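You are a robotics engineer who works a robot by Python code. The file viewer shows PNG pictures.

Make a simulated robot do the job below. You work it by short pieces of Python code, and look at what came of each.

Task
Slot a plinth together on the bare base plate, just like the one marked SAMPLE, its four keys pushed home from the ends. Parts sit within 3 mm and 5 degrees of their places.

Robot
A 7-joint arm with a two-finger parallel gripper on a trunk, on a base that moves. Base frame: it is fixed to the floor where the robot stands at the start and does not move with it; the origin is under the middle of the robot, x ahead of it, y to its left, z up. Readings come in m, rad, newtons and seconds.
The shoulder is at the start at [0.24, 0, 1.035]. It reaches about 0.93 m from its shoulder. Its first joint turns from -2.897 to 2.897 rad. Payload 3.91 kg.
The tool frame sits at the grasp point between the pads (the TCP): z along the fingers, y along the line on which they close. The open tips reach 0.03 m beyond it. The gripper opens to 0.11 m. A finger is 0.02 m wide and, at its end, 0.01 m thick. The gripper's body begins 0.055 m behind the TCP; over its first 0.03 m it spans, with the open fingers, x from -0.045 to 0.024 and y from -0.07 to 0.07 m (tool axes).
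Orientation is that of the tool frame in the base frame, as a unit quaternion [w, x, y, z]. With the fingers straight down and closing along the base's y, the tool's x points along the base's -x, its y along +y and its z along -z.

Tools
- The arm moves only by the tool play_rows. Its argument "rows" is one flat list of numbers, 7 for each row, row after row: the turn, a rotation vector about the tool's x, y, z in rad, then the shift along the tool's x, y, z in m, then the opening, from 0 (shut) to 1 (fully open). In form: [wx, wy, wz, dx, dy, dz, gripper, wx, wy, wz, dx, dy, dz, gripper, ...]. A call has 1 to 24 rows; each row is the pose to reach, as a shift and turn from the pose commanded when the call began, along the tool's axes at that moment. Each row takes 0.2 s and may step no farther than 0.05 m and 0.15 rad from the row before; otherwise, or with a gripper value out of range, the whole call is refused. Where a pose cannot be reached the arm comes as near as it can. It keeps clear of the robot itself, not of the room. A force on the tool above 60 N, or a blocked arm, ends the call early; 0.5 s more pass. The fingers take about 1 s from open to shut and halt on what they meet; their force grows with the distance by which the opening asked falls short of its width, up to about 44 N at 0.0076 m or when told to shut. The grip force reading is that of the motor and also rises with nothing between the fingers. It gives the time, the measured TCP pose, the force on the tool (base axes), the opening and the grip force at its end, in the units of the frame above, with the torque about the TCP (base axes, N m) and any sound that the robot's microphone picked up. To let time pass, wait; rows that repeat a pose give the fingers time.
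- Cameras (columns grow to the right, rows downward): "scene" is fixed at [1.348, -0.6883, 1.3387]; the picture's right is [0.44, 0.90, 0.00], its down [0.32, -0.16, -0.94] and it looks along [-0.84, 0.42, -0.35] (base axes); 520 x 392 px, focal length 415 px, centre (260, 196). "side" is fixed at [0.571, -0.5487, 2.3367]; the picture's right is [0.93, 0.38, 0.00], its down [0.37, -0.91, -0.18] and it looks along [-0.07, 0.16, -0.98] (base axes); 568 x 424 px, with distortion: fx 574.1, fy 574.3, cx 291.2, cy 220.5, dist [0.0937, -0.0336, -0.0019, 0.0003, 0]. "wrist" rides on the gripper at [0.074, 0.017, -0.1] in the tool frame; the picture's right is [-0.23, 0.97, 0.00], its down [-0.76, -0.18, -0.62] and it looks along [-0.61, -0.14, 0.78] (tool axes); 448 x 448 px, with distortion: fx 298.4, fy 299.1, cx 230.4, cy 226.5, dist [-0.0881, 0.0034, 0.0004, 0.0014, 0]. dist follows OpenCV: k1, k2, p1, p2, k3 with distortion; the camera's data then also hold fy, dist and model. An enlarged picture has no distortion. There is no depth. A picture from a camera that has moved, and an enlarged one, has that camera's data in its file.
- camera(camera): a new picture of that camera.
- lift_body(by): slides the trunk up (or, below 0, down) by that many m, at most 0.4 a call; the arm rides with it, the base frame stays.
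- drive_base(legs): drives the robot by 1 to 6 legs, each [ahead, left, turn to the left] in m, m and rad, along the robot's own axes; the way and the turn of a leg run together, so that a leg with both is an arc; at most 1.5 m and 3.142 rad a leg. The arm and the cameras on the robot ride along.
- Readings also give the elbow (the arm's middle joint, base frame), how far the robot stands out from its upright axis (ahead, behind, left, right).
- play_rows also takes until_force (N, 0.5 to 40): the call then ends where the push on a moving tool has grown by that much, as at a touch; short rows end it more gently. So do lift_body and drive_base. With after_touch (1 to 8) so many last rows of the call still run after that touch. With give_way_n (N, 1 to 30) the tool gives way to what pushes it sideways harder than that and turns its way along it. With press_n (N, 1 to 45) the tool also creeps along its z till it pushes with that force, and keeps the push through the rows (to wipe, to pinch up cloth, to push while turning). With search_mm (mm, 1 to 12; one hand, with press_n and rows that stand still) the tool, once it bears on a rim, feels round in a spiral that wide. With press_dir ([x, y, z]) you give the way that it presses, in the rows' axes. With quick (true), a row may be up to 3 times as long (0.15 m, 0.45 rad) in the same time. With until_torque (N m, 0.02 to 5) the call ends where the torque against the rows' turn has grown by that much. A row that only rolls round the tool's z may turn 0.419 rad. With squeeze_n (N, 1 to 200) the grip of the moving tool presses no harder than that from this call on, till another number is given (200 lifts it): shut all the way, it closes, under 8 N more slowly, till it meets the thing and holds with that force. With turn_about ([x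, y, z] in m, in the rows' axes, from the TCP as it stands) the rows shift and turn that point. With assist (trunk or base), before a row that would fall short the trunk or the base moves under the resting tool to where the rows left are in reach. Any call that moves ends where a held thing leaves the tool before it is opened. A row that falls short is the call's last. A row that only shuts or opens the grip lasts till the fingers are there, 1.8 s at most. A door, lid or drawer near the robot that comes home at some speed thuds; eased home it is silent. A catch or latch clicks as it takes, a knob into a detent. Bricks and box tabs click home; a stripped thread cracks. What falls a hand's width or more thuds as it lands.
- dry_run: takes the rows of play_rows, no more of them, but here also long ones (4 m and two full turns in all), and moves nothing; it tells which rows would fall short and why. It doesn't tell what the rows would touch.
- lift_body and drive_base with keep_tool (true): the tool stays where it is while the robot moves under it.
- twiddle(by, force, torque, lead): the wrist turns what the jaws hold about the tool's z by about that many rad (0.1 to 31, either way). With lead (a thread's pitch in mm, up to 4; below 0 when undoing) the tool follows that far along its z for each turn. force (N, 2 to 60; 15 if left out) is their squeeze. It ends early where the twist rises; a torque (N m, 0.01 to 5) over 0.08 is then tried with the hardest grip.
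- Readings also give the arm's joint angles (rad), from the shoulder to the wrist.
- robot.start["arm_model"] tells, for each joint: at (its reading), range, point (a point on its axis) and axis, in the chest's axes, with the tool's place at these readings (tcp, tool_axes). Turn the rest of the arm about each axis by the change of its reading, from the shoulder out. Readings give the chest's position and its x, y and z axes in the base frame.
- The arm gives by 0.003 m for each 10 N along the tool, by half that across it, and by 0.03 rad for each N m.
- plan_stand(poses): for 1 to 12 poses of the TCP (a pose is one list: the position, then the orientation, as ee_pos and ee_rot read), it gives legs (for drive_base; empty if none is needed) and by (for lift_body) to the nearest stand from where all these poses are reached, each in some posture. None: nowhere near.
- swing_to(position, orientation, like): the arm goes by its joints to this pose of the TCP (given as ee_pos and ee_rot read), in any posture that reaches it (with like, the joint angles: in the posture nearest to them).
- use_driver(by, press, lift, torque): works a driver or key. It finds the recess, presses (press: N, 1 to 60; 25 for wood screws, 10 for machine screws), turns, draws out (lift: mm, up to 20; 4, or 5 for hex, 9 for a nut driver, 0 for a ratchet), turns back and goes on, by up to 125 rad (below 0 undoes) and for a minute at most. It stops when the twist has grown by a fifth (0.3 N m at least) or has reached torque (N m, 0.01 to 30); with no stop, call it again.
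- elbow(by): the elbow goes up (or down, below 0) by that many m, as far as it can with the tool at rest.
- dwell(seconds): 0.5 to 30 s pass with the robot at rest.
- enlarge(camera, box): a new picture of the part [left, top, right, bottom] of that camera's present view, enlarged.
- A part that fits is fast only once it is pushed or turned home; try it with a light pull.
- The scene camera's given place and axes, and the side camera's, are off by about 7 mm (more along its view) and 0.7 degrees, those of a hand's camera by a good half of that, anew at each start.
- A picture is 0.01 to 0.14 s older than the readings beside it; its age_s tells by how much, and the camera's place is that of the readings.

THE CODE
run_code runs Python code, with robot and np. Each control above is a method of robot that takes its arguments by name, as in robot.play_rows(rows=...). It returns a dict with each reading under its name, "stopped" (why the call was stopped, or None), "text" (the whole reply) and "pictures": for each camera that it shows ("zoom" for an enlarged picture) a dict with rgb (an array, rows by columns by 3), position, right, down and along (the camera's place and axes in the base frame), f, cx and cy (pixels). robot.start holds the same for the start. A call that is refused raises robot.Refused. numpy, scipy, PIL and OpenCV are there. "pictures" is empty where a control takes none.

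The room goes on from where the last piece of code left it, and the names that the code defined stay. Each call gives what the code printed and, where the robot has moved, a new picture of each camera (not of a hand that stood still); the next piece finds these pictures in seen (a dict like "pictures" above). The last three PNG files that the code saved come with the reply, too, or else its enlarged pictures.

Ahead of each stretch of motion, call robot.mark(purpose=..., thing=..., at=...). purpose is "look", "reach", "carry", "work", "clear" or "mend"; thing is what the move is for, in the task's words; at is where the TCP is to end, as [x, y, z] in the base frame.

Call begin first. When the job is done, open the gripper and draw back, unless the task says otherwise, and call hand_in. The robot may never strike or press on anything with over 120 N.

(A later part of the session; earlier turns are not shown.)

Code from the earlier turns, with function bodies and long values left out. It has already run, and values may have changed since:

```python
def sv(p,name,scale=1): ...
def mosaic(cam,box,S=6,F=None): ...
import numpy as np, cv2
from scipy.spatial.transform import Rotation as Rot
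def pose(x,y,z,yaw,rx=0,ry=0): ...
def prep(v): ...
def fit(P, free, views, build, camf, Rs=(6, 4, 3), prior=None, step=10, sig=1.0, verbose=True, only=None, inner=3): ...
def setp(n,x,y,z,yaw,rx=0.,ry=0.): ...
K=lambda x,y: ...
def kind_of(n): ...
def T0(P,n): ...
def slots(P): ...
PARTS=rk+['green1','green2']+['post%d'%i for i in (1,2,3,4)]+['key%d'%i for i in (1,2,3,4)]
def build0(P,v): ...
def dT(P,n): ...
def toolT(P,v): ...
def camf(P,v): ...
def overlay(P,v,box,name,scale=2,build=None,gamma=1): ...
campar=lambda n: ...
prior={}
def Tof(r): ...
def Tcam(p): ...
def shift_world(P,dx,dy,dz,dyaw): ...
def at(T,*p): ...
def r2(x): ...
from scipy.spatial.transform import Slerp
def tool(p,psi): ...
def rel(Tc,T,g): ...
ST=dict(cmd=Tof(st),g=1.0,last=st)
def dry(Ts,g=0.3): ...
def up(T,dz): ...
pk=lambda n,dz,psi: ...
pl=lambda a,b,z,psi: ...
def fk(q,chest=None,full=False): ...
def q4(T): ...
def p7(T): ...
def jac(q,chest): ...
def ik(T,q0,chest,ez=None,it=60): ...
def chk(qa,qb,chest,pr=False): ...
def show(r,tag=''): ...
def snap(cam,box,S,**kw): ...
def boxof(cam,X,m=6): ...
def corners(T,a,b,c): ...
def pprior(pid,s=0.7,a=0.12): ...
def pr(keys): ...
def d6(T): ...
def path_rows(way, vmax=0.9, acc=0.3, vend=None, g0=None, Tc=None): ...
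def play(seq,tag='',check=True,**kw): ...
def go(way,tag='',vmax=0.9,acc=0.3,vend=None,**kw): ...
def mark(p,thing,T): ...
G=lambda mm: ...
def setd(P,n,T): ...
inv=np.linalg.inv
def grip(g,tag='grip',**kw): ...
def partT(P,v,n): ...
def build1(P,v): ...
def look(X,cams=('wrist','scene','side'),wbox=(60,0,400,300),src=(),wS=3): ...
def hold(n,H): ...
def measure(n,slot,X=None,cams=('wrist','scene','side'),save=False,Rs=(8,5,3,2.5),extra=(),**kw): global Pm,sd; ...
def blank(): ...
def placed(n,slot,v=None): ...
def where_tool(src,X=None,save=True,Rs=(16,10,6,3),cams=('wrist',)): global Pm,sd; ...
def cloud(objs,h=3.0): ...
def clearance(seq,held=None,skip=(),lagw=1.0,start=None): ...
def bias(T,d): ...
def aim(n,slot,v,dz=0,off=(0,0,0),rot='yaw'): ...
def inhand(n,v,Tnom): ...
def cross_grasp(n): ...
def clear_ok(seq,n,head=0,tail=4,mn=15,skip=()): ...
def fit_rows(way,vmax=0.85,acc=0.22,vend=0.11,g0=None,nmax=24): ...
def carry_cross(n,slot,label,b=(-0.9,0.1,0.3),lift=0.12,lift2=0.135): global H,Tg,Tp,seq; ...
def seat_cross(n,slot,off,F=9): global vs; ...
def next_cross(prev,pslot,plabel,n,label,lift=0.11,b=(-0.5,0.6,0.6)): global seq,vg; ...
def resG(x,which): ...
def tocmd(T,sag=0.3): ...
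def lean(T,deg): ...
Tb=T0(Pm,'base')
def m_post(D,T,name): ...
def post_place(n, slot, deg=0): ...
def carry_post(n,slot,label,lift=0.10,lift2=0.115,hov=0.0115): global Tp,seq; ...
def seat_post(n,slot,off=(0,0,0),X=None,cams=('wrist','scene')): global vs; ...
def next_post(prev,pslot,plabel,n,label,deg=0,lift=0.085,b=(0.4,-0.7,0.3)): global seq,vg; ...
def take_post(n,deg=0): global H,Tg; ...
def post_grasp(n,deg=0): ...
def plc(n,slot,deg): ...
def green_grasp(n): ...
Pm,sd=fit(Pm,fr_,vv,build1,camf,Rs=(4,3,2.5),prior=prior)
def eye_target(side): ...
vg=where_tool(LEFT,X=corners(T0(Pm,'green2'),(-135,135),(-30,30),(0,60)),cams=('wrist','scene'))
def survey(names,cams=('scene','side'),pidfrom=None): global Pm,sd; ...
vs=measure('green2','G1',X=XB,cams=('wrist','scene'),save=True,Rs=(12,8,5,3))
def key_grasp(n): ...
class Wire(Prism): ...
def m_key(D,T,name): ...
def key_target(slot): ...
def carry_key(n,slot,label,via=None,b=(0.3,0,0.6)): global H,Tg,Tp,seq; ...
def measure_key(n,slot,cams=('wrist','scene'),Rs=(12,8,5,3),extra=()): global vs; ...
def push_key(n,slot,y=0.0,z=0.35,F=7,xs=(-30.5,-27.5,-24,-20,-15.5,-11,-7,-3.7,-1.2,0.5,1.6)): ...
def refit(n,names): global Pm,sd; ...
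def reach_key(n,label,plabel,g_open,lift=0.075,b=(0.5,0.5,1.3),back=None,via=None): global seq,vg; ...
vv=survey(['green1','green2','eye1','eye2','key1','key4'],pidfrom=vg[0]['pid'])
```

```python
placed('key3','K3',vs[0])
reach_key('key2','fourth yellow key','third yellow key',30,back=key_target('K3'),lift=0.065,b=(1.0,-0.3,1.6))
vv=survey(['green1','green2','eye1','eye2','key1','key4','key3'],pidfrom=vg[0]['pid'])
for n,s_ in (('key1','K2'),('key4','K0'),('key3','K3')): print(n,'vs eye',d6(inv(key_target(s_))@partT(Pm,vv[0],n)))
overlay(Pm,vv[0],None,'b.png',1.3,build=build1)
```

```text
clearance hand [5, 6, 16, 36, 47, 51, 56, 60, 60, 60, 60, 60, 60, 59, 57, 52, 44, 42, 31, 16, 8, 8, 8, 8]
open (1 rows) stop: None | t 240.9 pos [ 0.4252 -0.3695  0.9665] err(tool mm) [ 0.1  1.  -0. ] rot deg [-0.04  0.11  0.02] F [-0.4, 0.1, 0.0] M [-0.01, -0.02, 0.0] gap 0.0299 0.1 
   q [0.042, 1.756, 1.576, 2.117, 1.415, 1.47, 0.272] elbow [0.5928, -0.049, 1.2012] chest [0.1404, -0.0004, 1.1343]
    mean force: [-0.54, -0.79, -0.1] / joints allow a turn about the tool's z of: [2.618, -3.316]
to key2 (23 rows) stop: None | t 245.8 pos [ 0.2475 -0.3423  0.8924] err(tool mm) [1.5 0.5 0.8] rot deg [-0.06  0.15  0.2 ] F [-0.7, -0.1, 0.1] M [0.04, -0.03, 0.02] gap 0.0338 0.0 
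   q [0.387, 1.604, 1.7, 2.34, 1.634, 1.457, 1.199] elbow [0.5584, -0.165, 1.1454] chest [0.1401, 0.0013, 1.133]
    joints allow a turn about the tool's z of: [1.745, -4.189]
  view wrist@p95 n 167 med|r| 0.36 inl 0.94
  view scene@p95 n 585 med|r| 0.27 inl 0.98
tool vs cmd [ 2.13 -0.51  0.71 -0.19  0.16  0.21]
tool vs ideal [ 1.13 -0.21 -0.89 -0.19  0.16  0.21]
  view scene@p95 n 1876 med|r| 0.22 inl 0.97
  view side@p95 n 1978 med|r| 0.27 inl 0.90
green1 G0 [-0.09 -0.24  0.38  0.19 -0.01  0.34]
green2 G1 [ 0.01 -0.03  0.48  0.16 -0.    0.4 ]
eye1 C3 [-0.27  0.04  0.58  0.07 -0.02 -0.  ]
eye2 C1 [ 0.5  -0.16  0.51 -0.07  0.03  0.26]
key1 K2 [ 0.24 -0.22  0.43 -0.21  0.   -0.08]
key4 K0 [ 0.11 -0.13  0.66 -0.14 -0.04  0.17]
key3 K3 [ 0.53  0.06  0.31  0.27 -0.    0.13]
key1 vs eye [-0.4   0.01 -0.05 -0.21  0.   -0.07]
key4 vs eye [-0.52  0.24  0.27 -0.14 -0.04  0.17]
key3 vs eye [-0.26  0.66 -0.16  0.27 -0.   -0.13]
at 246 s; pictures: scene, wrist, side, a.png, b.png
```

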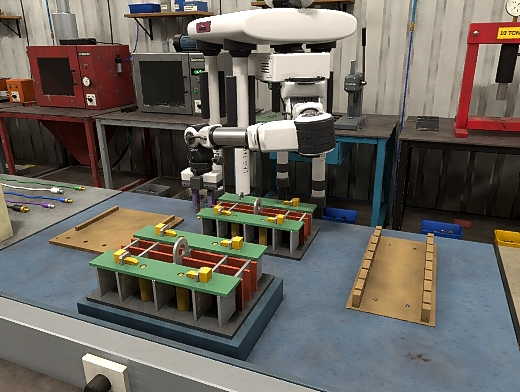

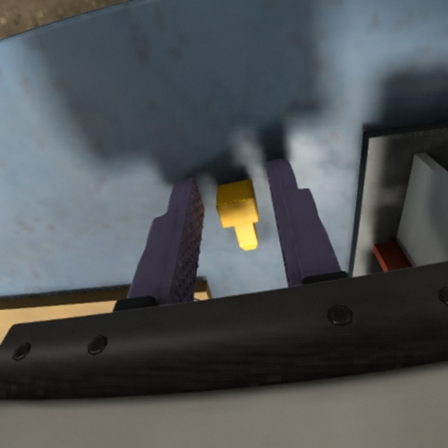

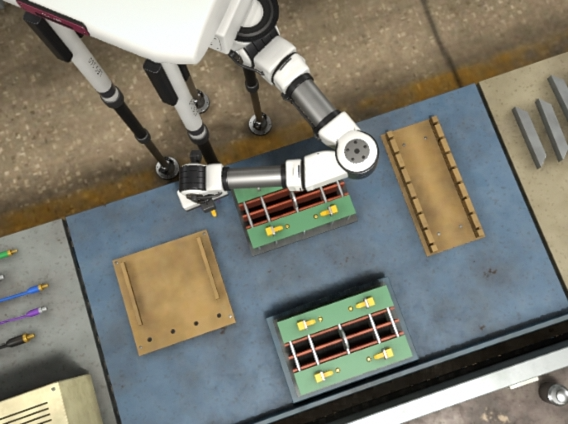

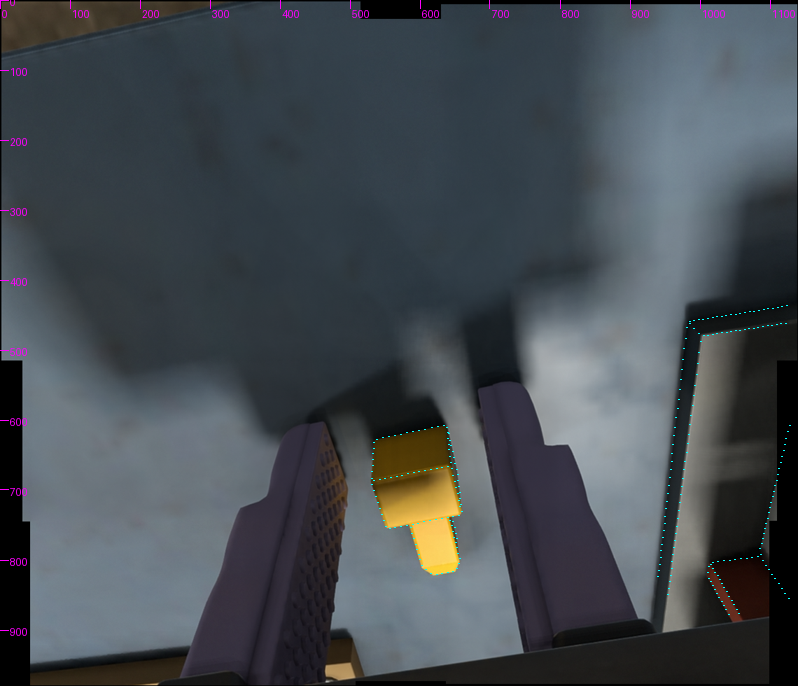

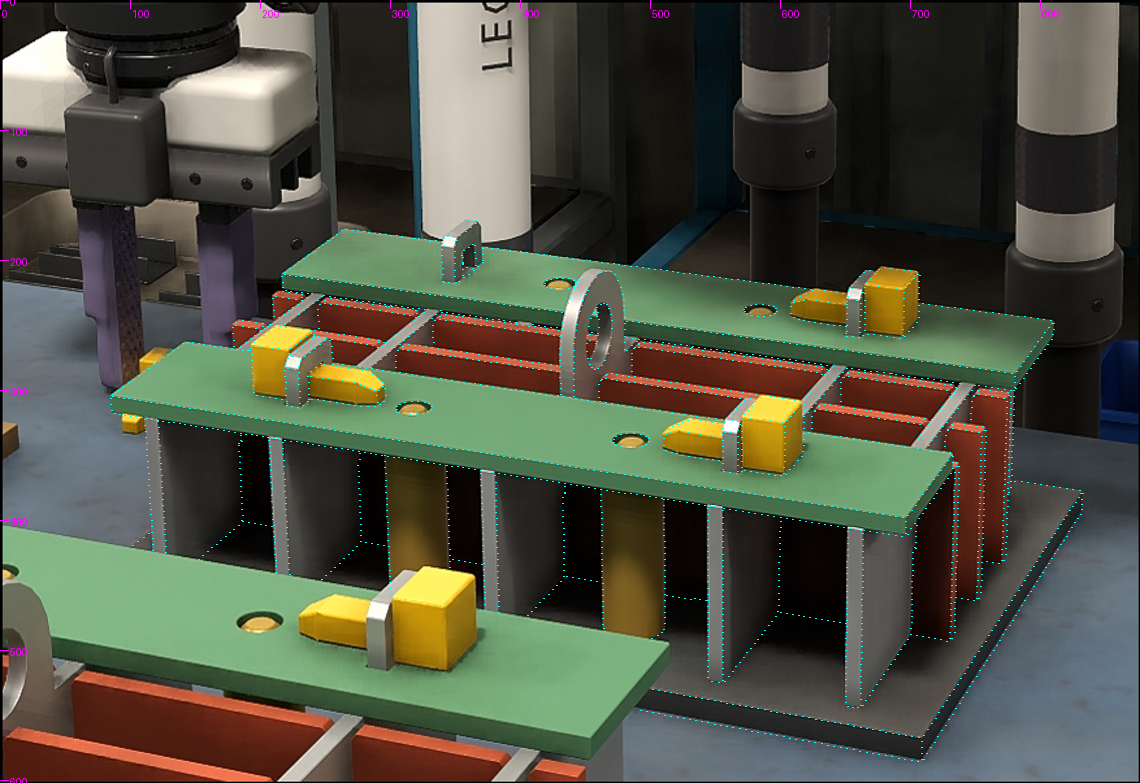

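```python
n,slot='key2','K1'
Tg=ST['cmd'].copy(); H=inhand(n,vg[0],key_grasp(n)); H[:3,:3]=(inv(key_grasp(n))@T0(Pm,n))[:3,:3]
r=grip(0.0); assert 0.014<r['finger_gap']<0.02
hold(n,H)
Tp=bias(key_target(slot)@pose(-33,0,1.8,0)@inv(H),(1.0,0,1.0))
zc=Tp[2,3]+0.033; Tu=Tg.copy(); Tu[2,3]=zc; Tu[:3,:3]=Slerp([0,1],Rot.from_matrix([Tg[:3,:3],Tp[:3,:3]]))(0.6).as_matrix(); Tv=Tp.copy(); Tv[2,3]=zc
seq=fit_rows([(up(Tg,0.015),0,0.007),(Tu,0,0.035),(Tv,0,0.025),(Tp,0,0)],vmax=0.85,acc=0.22,vend=0.09,g0=0)
clear_ok(seq,n,head=1,tail=5,mn=13)
mark('carry','fourth yellow key',Tp); play(seq,'carry '+n)
e=measure_key('key2','K1')
```

```text
grip (1 rows) stop: None | t 246.8 pos [ 0.2474 -0.3424  0.8925] err(tool mm) [1.5 0.3 0.7] rot deg [-0.06  0.15  0.2 ] F [0.7, 0.9, -0.2] M [-0.04, 0.03, 0.01] gap 0.0168 44.0 
   q [0.386, 1.604, 1.7, 2.34, 1.634, 1.457, 1.199] elbow [0.5584, -0.165, 1.1454] chest [0.1401, 0.0013, 1.133]
    mean force: [-0.2, 0.08, 0.14] / joints allow a turn about the tool's z of: [1.745, -4.189]
 clearance part [51, 51, 52, 54, 53, 49, 44, 40, 38, 36, 34, 34, 35, 34, 27, 21, 12, 4, 3, 3, 3]
 clearance hand [17, 23, 33, 42, 42, 43, 47, 50, 52, 52, 49, 45, 41, 39, 38, 36, 29, 20, 12, 8, 7]
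carry key2 (20 rows) stop: None | t 251.1 pos [ 0.3206 -0.3012  0.9694] err(tool mm) [0.4 1.4 0.1] rot deg [-0.04  0.11  0.25] F [0.3, -0.5, -0.3] M [-0.02, 0.01, 0.01] gap 0.0168 44.0 
   q [0.073, 1.74, 1.499, 2.435, 1.405, 1.487, -0.086] elbow [0.5922, -0.0631, 1.1994] chest [0.1396, -0.0015, 1.1351]
    joints allow a turn about the tool's z of: [3.142, -2.967]
  view wrist@p97 n 791 med|r| 0.48 inl 0.97
  view scene@p97 n 908 med|r| 0.23 inl 0.97
tool vs cmd [ 0.89  0.19  0.49 -0.14 -0.03  0.18]  in hand [-0.65 -0.03  0.65  0.02 -0.17 -0.2 ]
part vs slot [-33.29  -0.44   3.33   0.15  -0.19  -0.12]
key vs eye [-33.52   0.19   2.96   0.15  -0.19  -0.38]
at 251 s; pictures: scene, wrist, side, a.png, b.png
```

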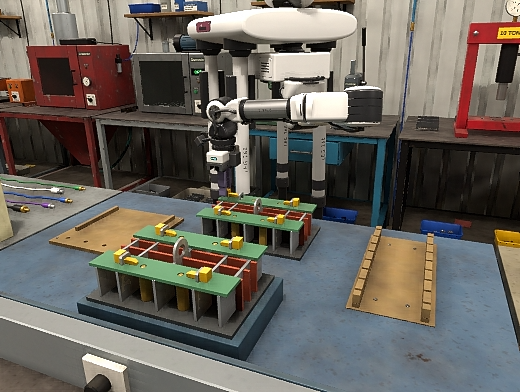

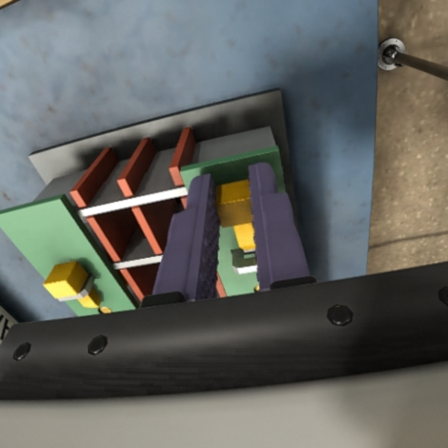

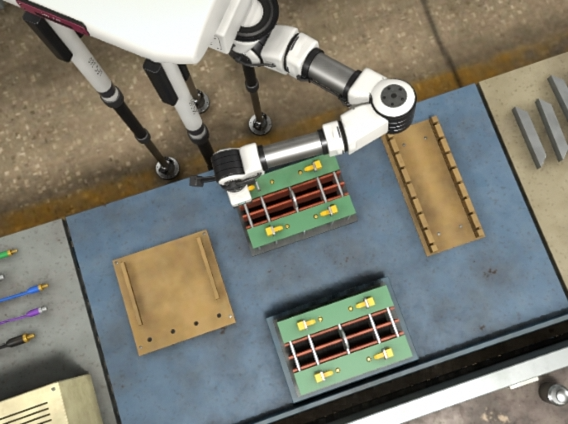

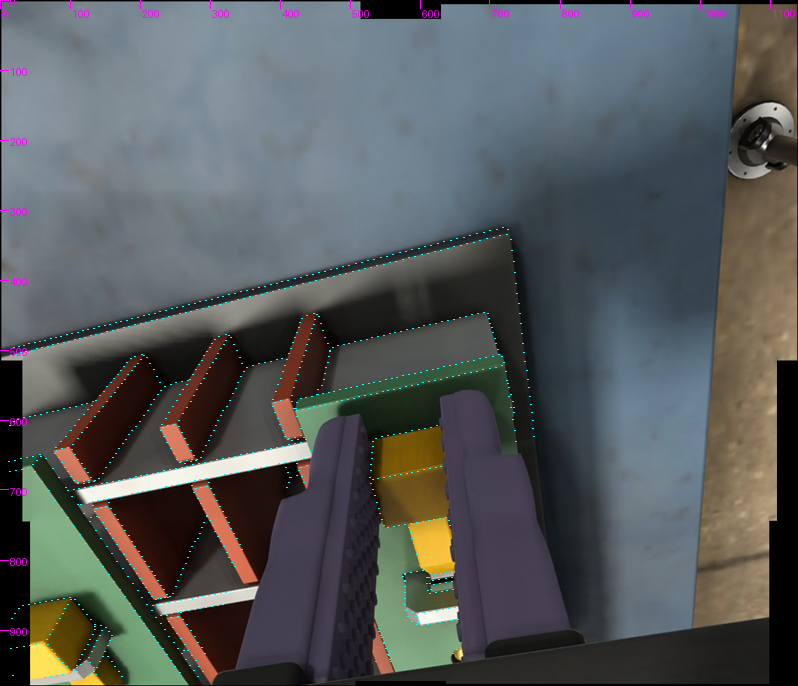

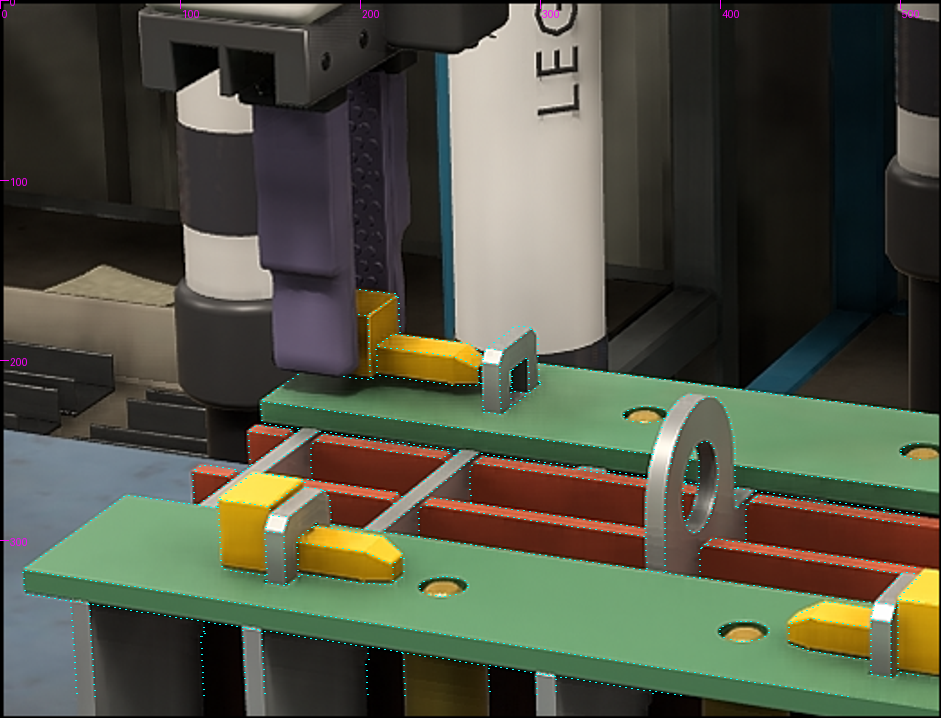

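```python
e=push_key('key2','K1',y=0.0,z=0.45,xs=(-32,-29,-25.3,-21,-16.3,-11.6,-7.3,-3.8,-1.2,0.4,1.4))
```

```text
push key2 (11 rows) stop: None | t 253.6 pos [ 0.3459 -0.2799  0.9665] err(tool mm) [2.3 0.9 0.5] rot deg [0.11 0.04 0.25] F [-1.5, -3.1, 1.4] M [-0.04, 0.0, -0.04] gap 0.0168 44.4 
   q [-0.049, 1.731, 1.497, 2.477, 1.414, 1.489, -0.005] elbow [0.5977, -0.0179, 1.1949] chest [0.1394, -0.0015, 1.1351]
    joints allow a turn about the tool's z of: [2.967, -2.967]
  view wrist@p98 n 818 med|r| 0.39 inl 0.91
  view scene@p98 n 889 med|r| 0.23 inl 0.98
tool vs cmd [ 2.02  0.17  1.05 -0.01  0.14  0.21]  in hand [-0.48 -0.01  0.57  0.07 -0.34 -0.08]
part vs slot [ 0.58 -0.55  0.15  0.08 -0.21 -0.02]
key vs eye [ 0.34 -0.08 -0.22  0.08 -0.21 -0.28]
at 254 s; pictures: scene, wrist, side, a.png, b.png
```

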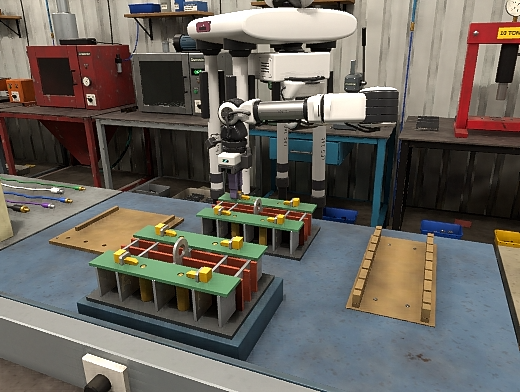

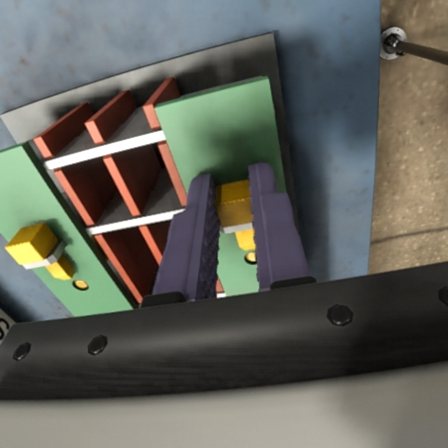

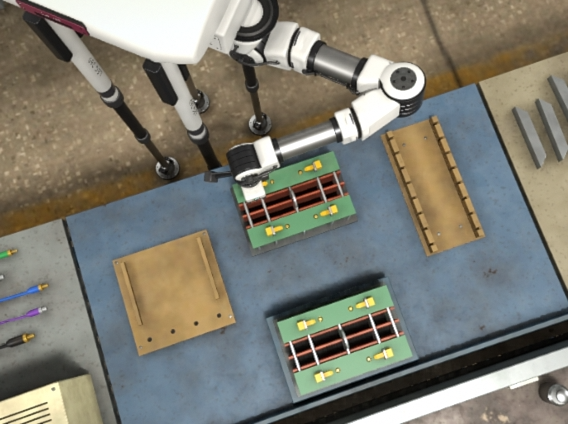

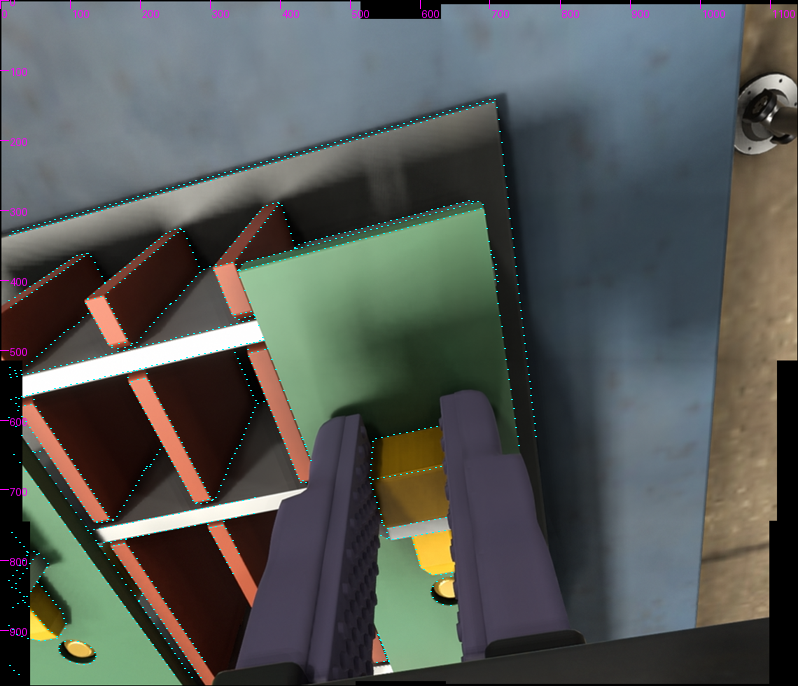

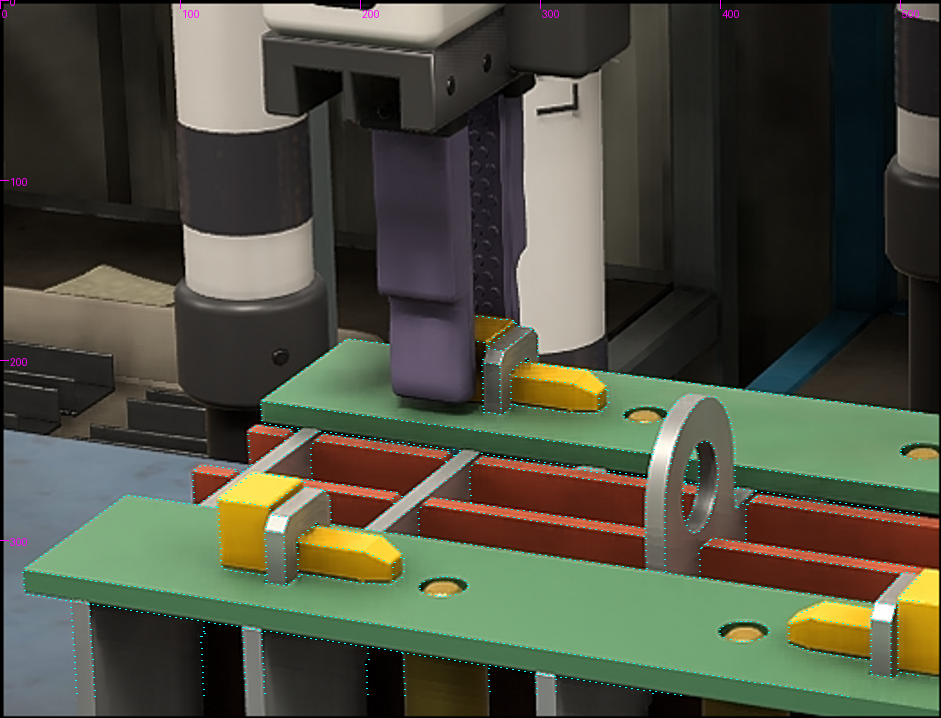

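```python
placed('key2','K1',vs[0])
Tc=ST['cmd'].copy(); ub=Tb[:3,0]
T1=up(Tc,0.07); T1[:3,3]-=ub*0.006
T2=up(Tc,0.15); T2[:3,3]-=ub*0.08
seq=fit_rows([(T1,G(30),0.03),(T2,1.0,0)],vmax=0.7,acc=0.22,vend=0.15,g0=G(30))
seq=[(T,1.0 if i>=3 else G(30)) for i,(T,g) in enumerate(seq)]
mark('clear','finished plinth',T2)
grip(G(30),'open'); play(seq,'draw back')
for n in PARTS:
    for j in range(6): prior['at_%s.%d'%(n,j)]=(Pm['at_%s.%d'%(n,j)],1.5)
vv=survey([n for n in PARTS if not n.startswith('post')])
for n,s_ in (('key1','K2'),('key4','K0'),('key3','K3'),('key2','K1')): print(n,'vs eye',d6(inv(key_target(s_))@partT(Pm,vv[0],n)))
P2,_=fit(Pm,['base.x','base.y','base.yaw'],vv,build1,camf,Rs=(5,3),only=lambda nm,v:nm=='base',verbose=False); print('base moved',[round(P2[k]-Pm[k],2) for k in ('base.x','base.y','base.yaw')])
a=mosaic('scene',[60,175,340,345],S=5); sv(a,'a.png',0.95)
b=mosaic('side',[215,135,430,410],S=4); sv(b,'b.png',1.0)
```

```text
open (1 rows) stop: None | t 254.8 pos [ 0.3459 -0.2799  0.9665] err(tool mm) [2.3 0.9 0.5] rot deg [-0.04  0.11  0.25] F [0.2, 0.0, -0.1] M [0.02, -0.02, 0.03] gap 0.0297 0.1 
   q [-0.047, 1.731, 1.496, 2.477, 1.412, 1.489, -0.005] elbow [0.5977, -0.0179, 1.1949] chest [0.1396, -0.0014, 1.1351]
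    mean force: [-0.19, 0.02, 0.0] / joints allow a turn about the tool's z of: [2.967, -2.967]
draw back (9 rows) stop: None | t 256.9 pos [ 0.2881 -0.3315  1.1172] err(tool mm) [-0.3 -0.  -0.2] rot deg [0.11 0.04 0.25] F [1.3, 0.5, 0.0] M [-0.03, 0.03, -0.02] gap 0.1096 0.0 
   q [0.183, 1.96, 1.173, 2.224, 1.026, 1.627, -0.077] elbow [0.5549, -0.0923, 1.2844] chest [0.1396, -0.0014, 1.1351]
    joints allow a turn about the tool's z of: [3.142, -2.967]
  view scene@p100 n 1903 med|r| 0.19 inl 0.97
  view side@p100 n 2357 med|r| 0.15 inl 0.94
plain1 C0 [ 0.38 -0.81  0.56 -0.53  0.12  0.14]
red1 R0 [-0.34  0.12  0.45  0.06 -0.    0.21]
plain2 C4 [-0.29 -0.52  0.69 -0.04 -0.06  0.14]
eye1 C3 [-0.29  0.04  0.62  0.07 -0.02  0.01]
red2 R1 [-0.26  0.03  0.48  0.02 -0.    0.19]
eye2 C1 [ 0.65 -0.2   0.57 -0.29 -0.04  0.14]
ring C2 [ 0.38 -0.17  0.48 -0.12  0.19 -0.14]
red3 R2 [-0.24 -0.14  0.6  -0.14  0.07  0.22]
green1 G0 [ 0.   -0.23  0.43  0.23 -0.01  0.35]
green2 G1 [ 0.01 -0.04  0.49  0.17 -0.    0.4 ]
key1 K2 [ 0.3  -0.32  0.43 -0.76 -0.03 -0.03]
key2 K1 [ 0.33 -0.5   0.28  0.87 -0.16  0.01]
key3 K3 [ 0.3   0.1   0.28  0.72 -0.09  0.  ]
key4 K0 [ 0.32 -1.12  0.44 -0.95  0.    0.18]
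key1 vs eye [-0.33 -0.07 -0.06 -0.76 -0.03 -0.05]
key4 vs eye [-0.33 -0.74 -0.   -0.95  0.    0.17]
key3 vs eye [-0.6   0.78 -0.21  0.72 -0.09 -0.13]
key2 vs eye [-0.28  0.04 -0.13  0.87 -0.16 -0.12]
base moved [np.float64(0.01), np.float64(0.02), np.float64(0.0)]
at 257 s; pictures: scene, wrist, side, a.png, b.png
```

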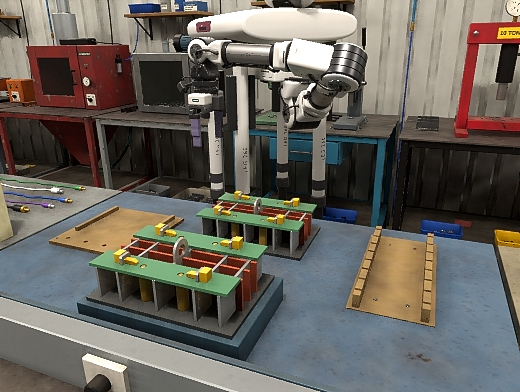

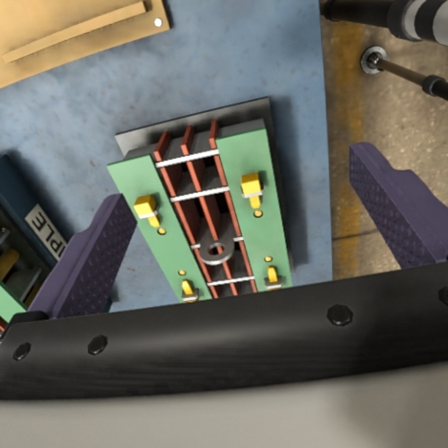

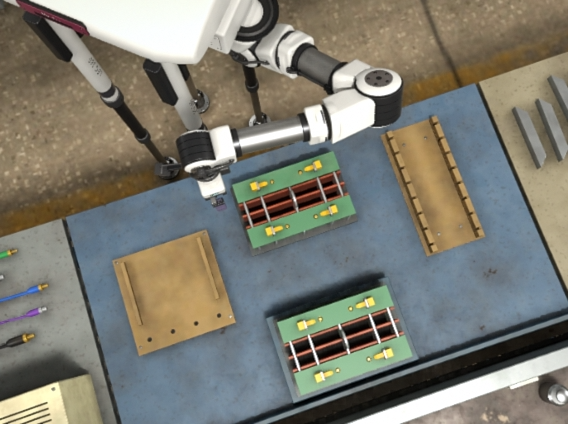

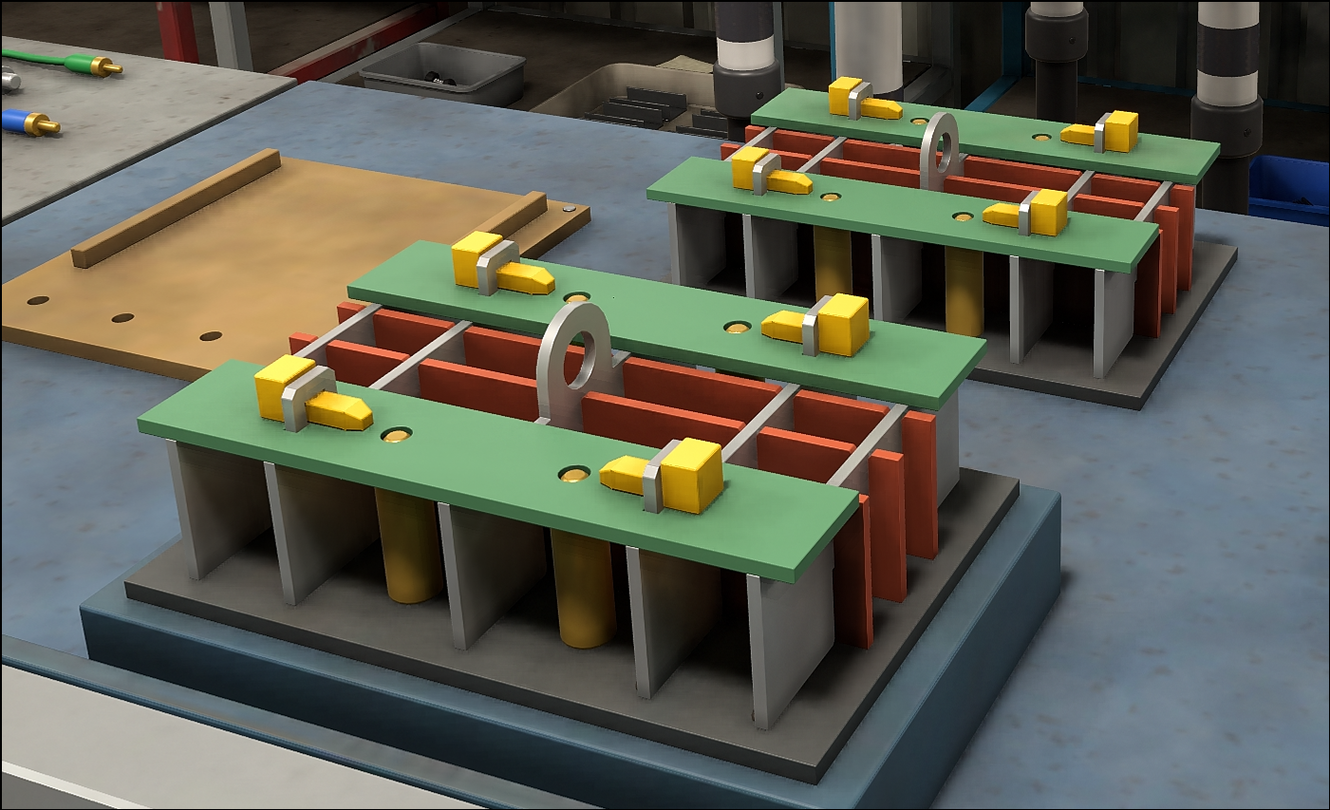

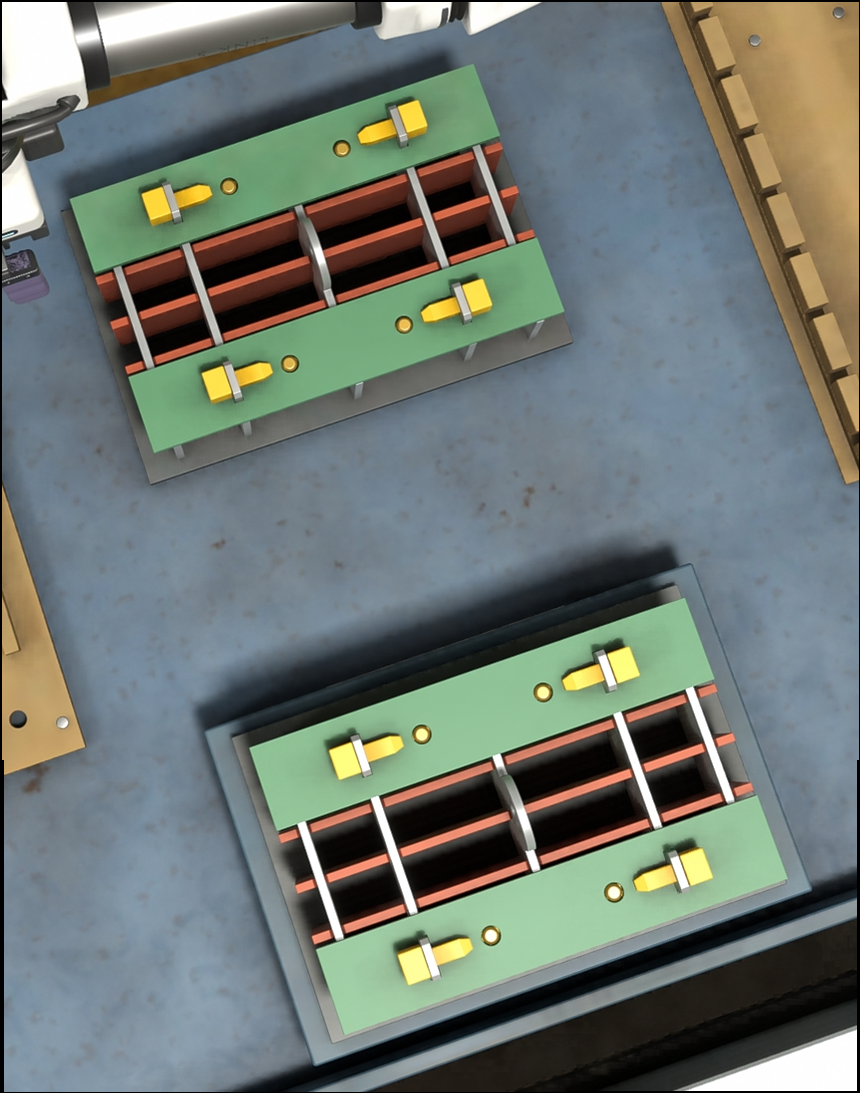

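```python
from PIL import Image
a = robot.camera(camera="scene")
b = robot.camera(camera="side")
print(a["text"][:800])
A = Image.fromarray(np.asarray(a["pictures"]["scene"]["rgb"]).astype(np.uint8))
B = Image.fromarray(np.asarray(b["pictures"]["side"]["rgb"]).astype(np.uint8))
A.resize((A.width*2, A.height*2), Image.LANCZOS).save("final_scene.png")
B.resize((B.width*2, B.height*2), Image.LANCZOS).save("final_side.png")
```

```text
taken
at 257 s; pictures: final_scene.png, final_side.png
```

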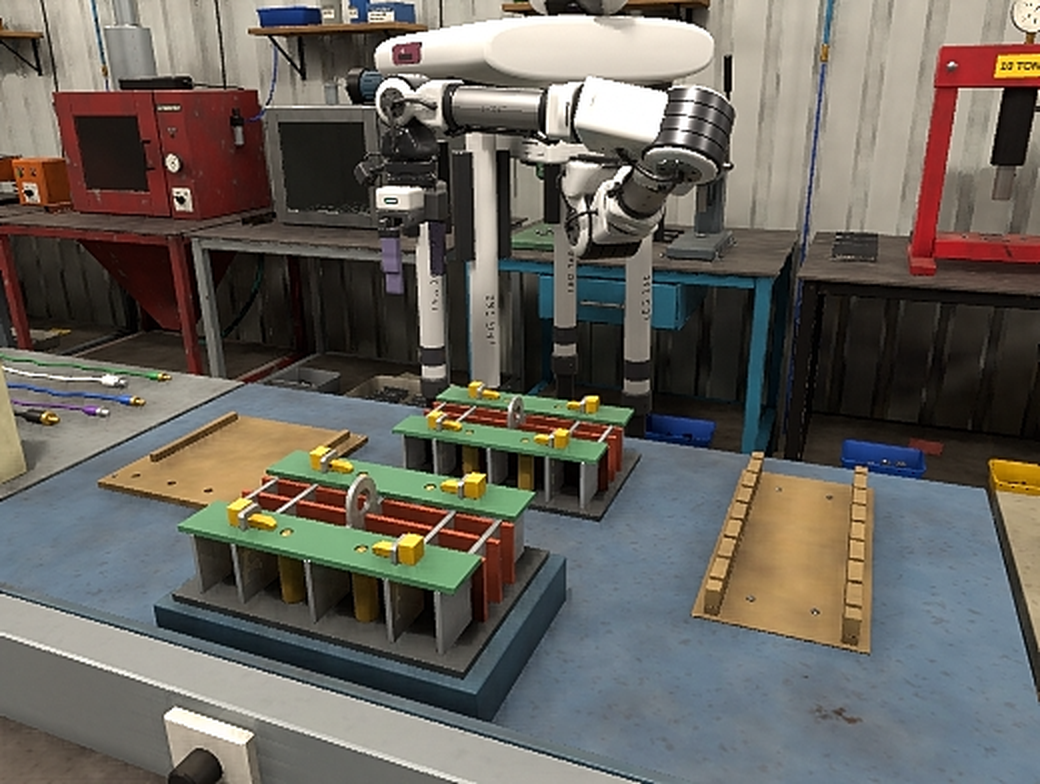

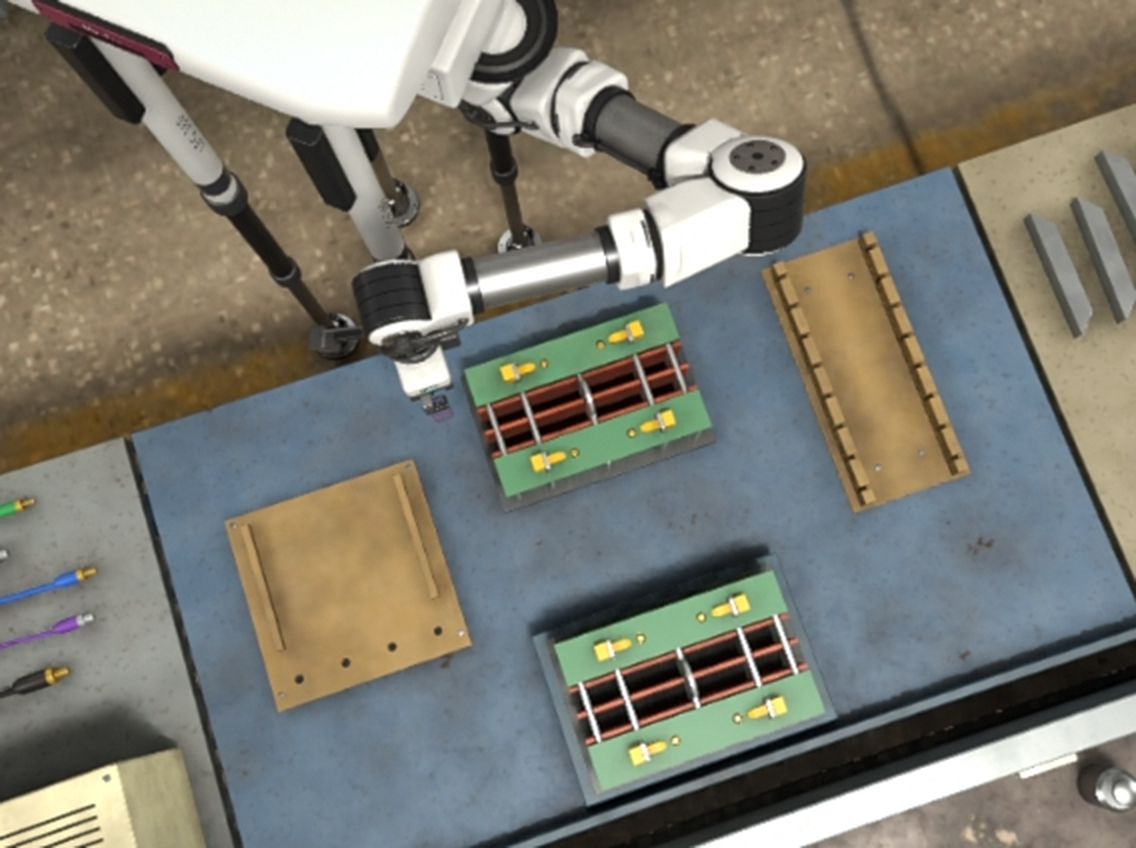

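Request:
hand_in()

```text
Handed in.
```

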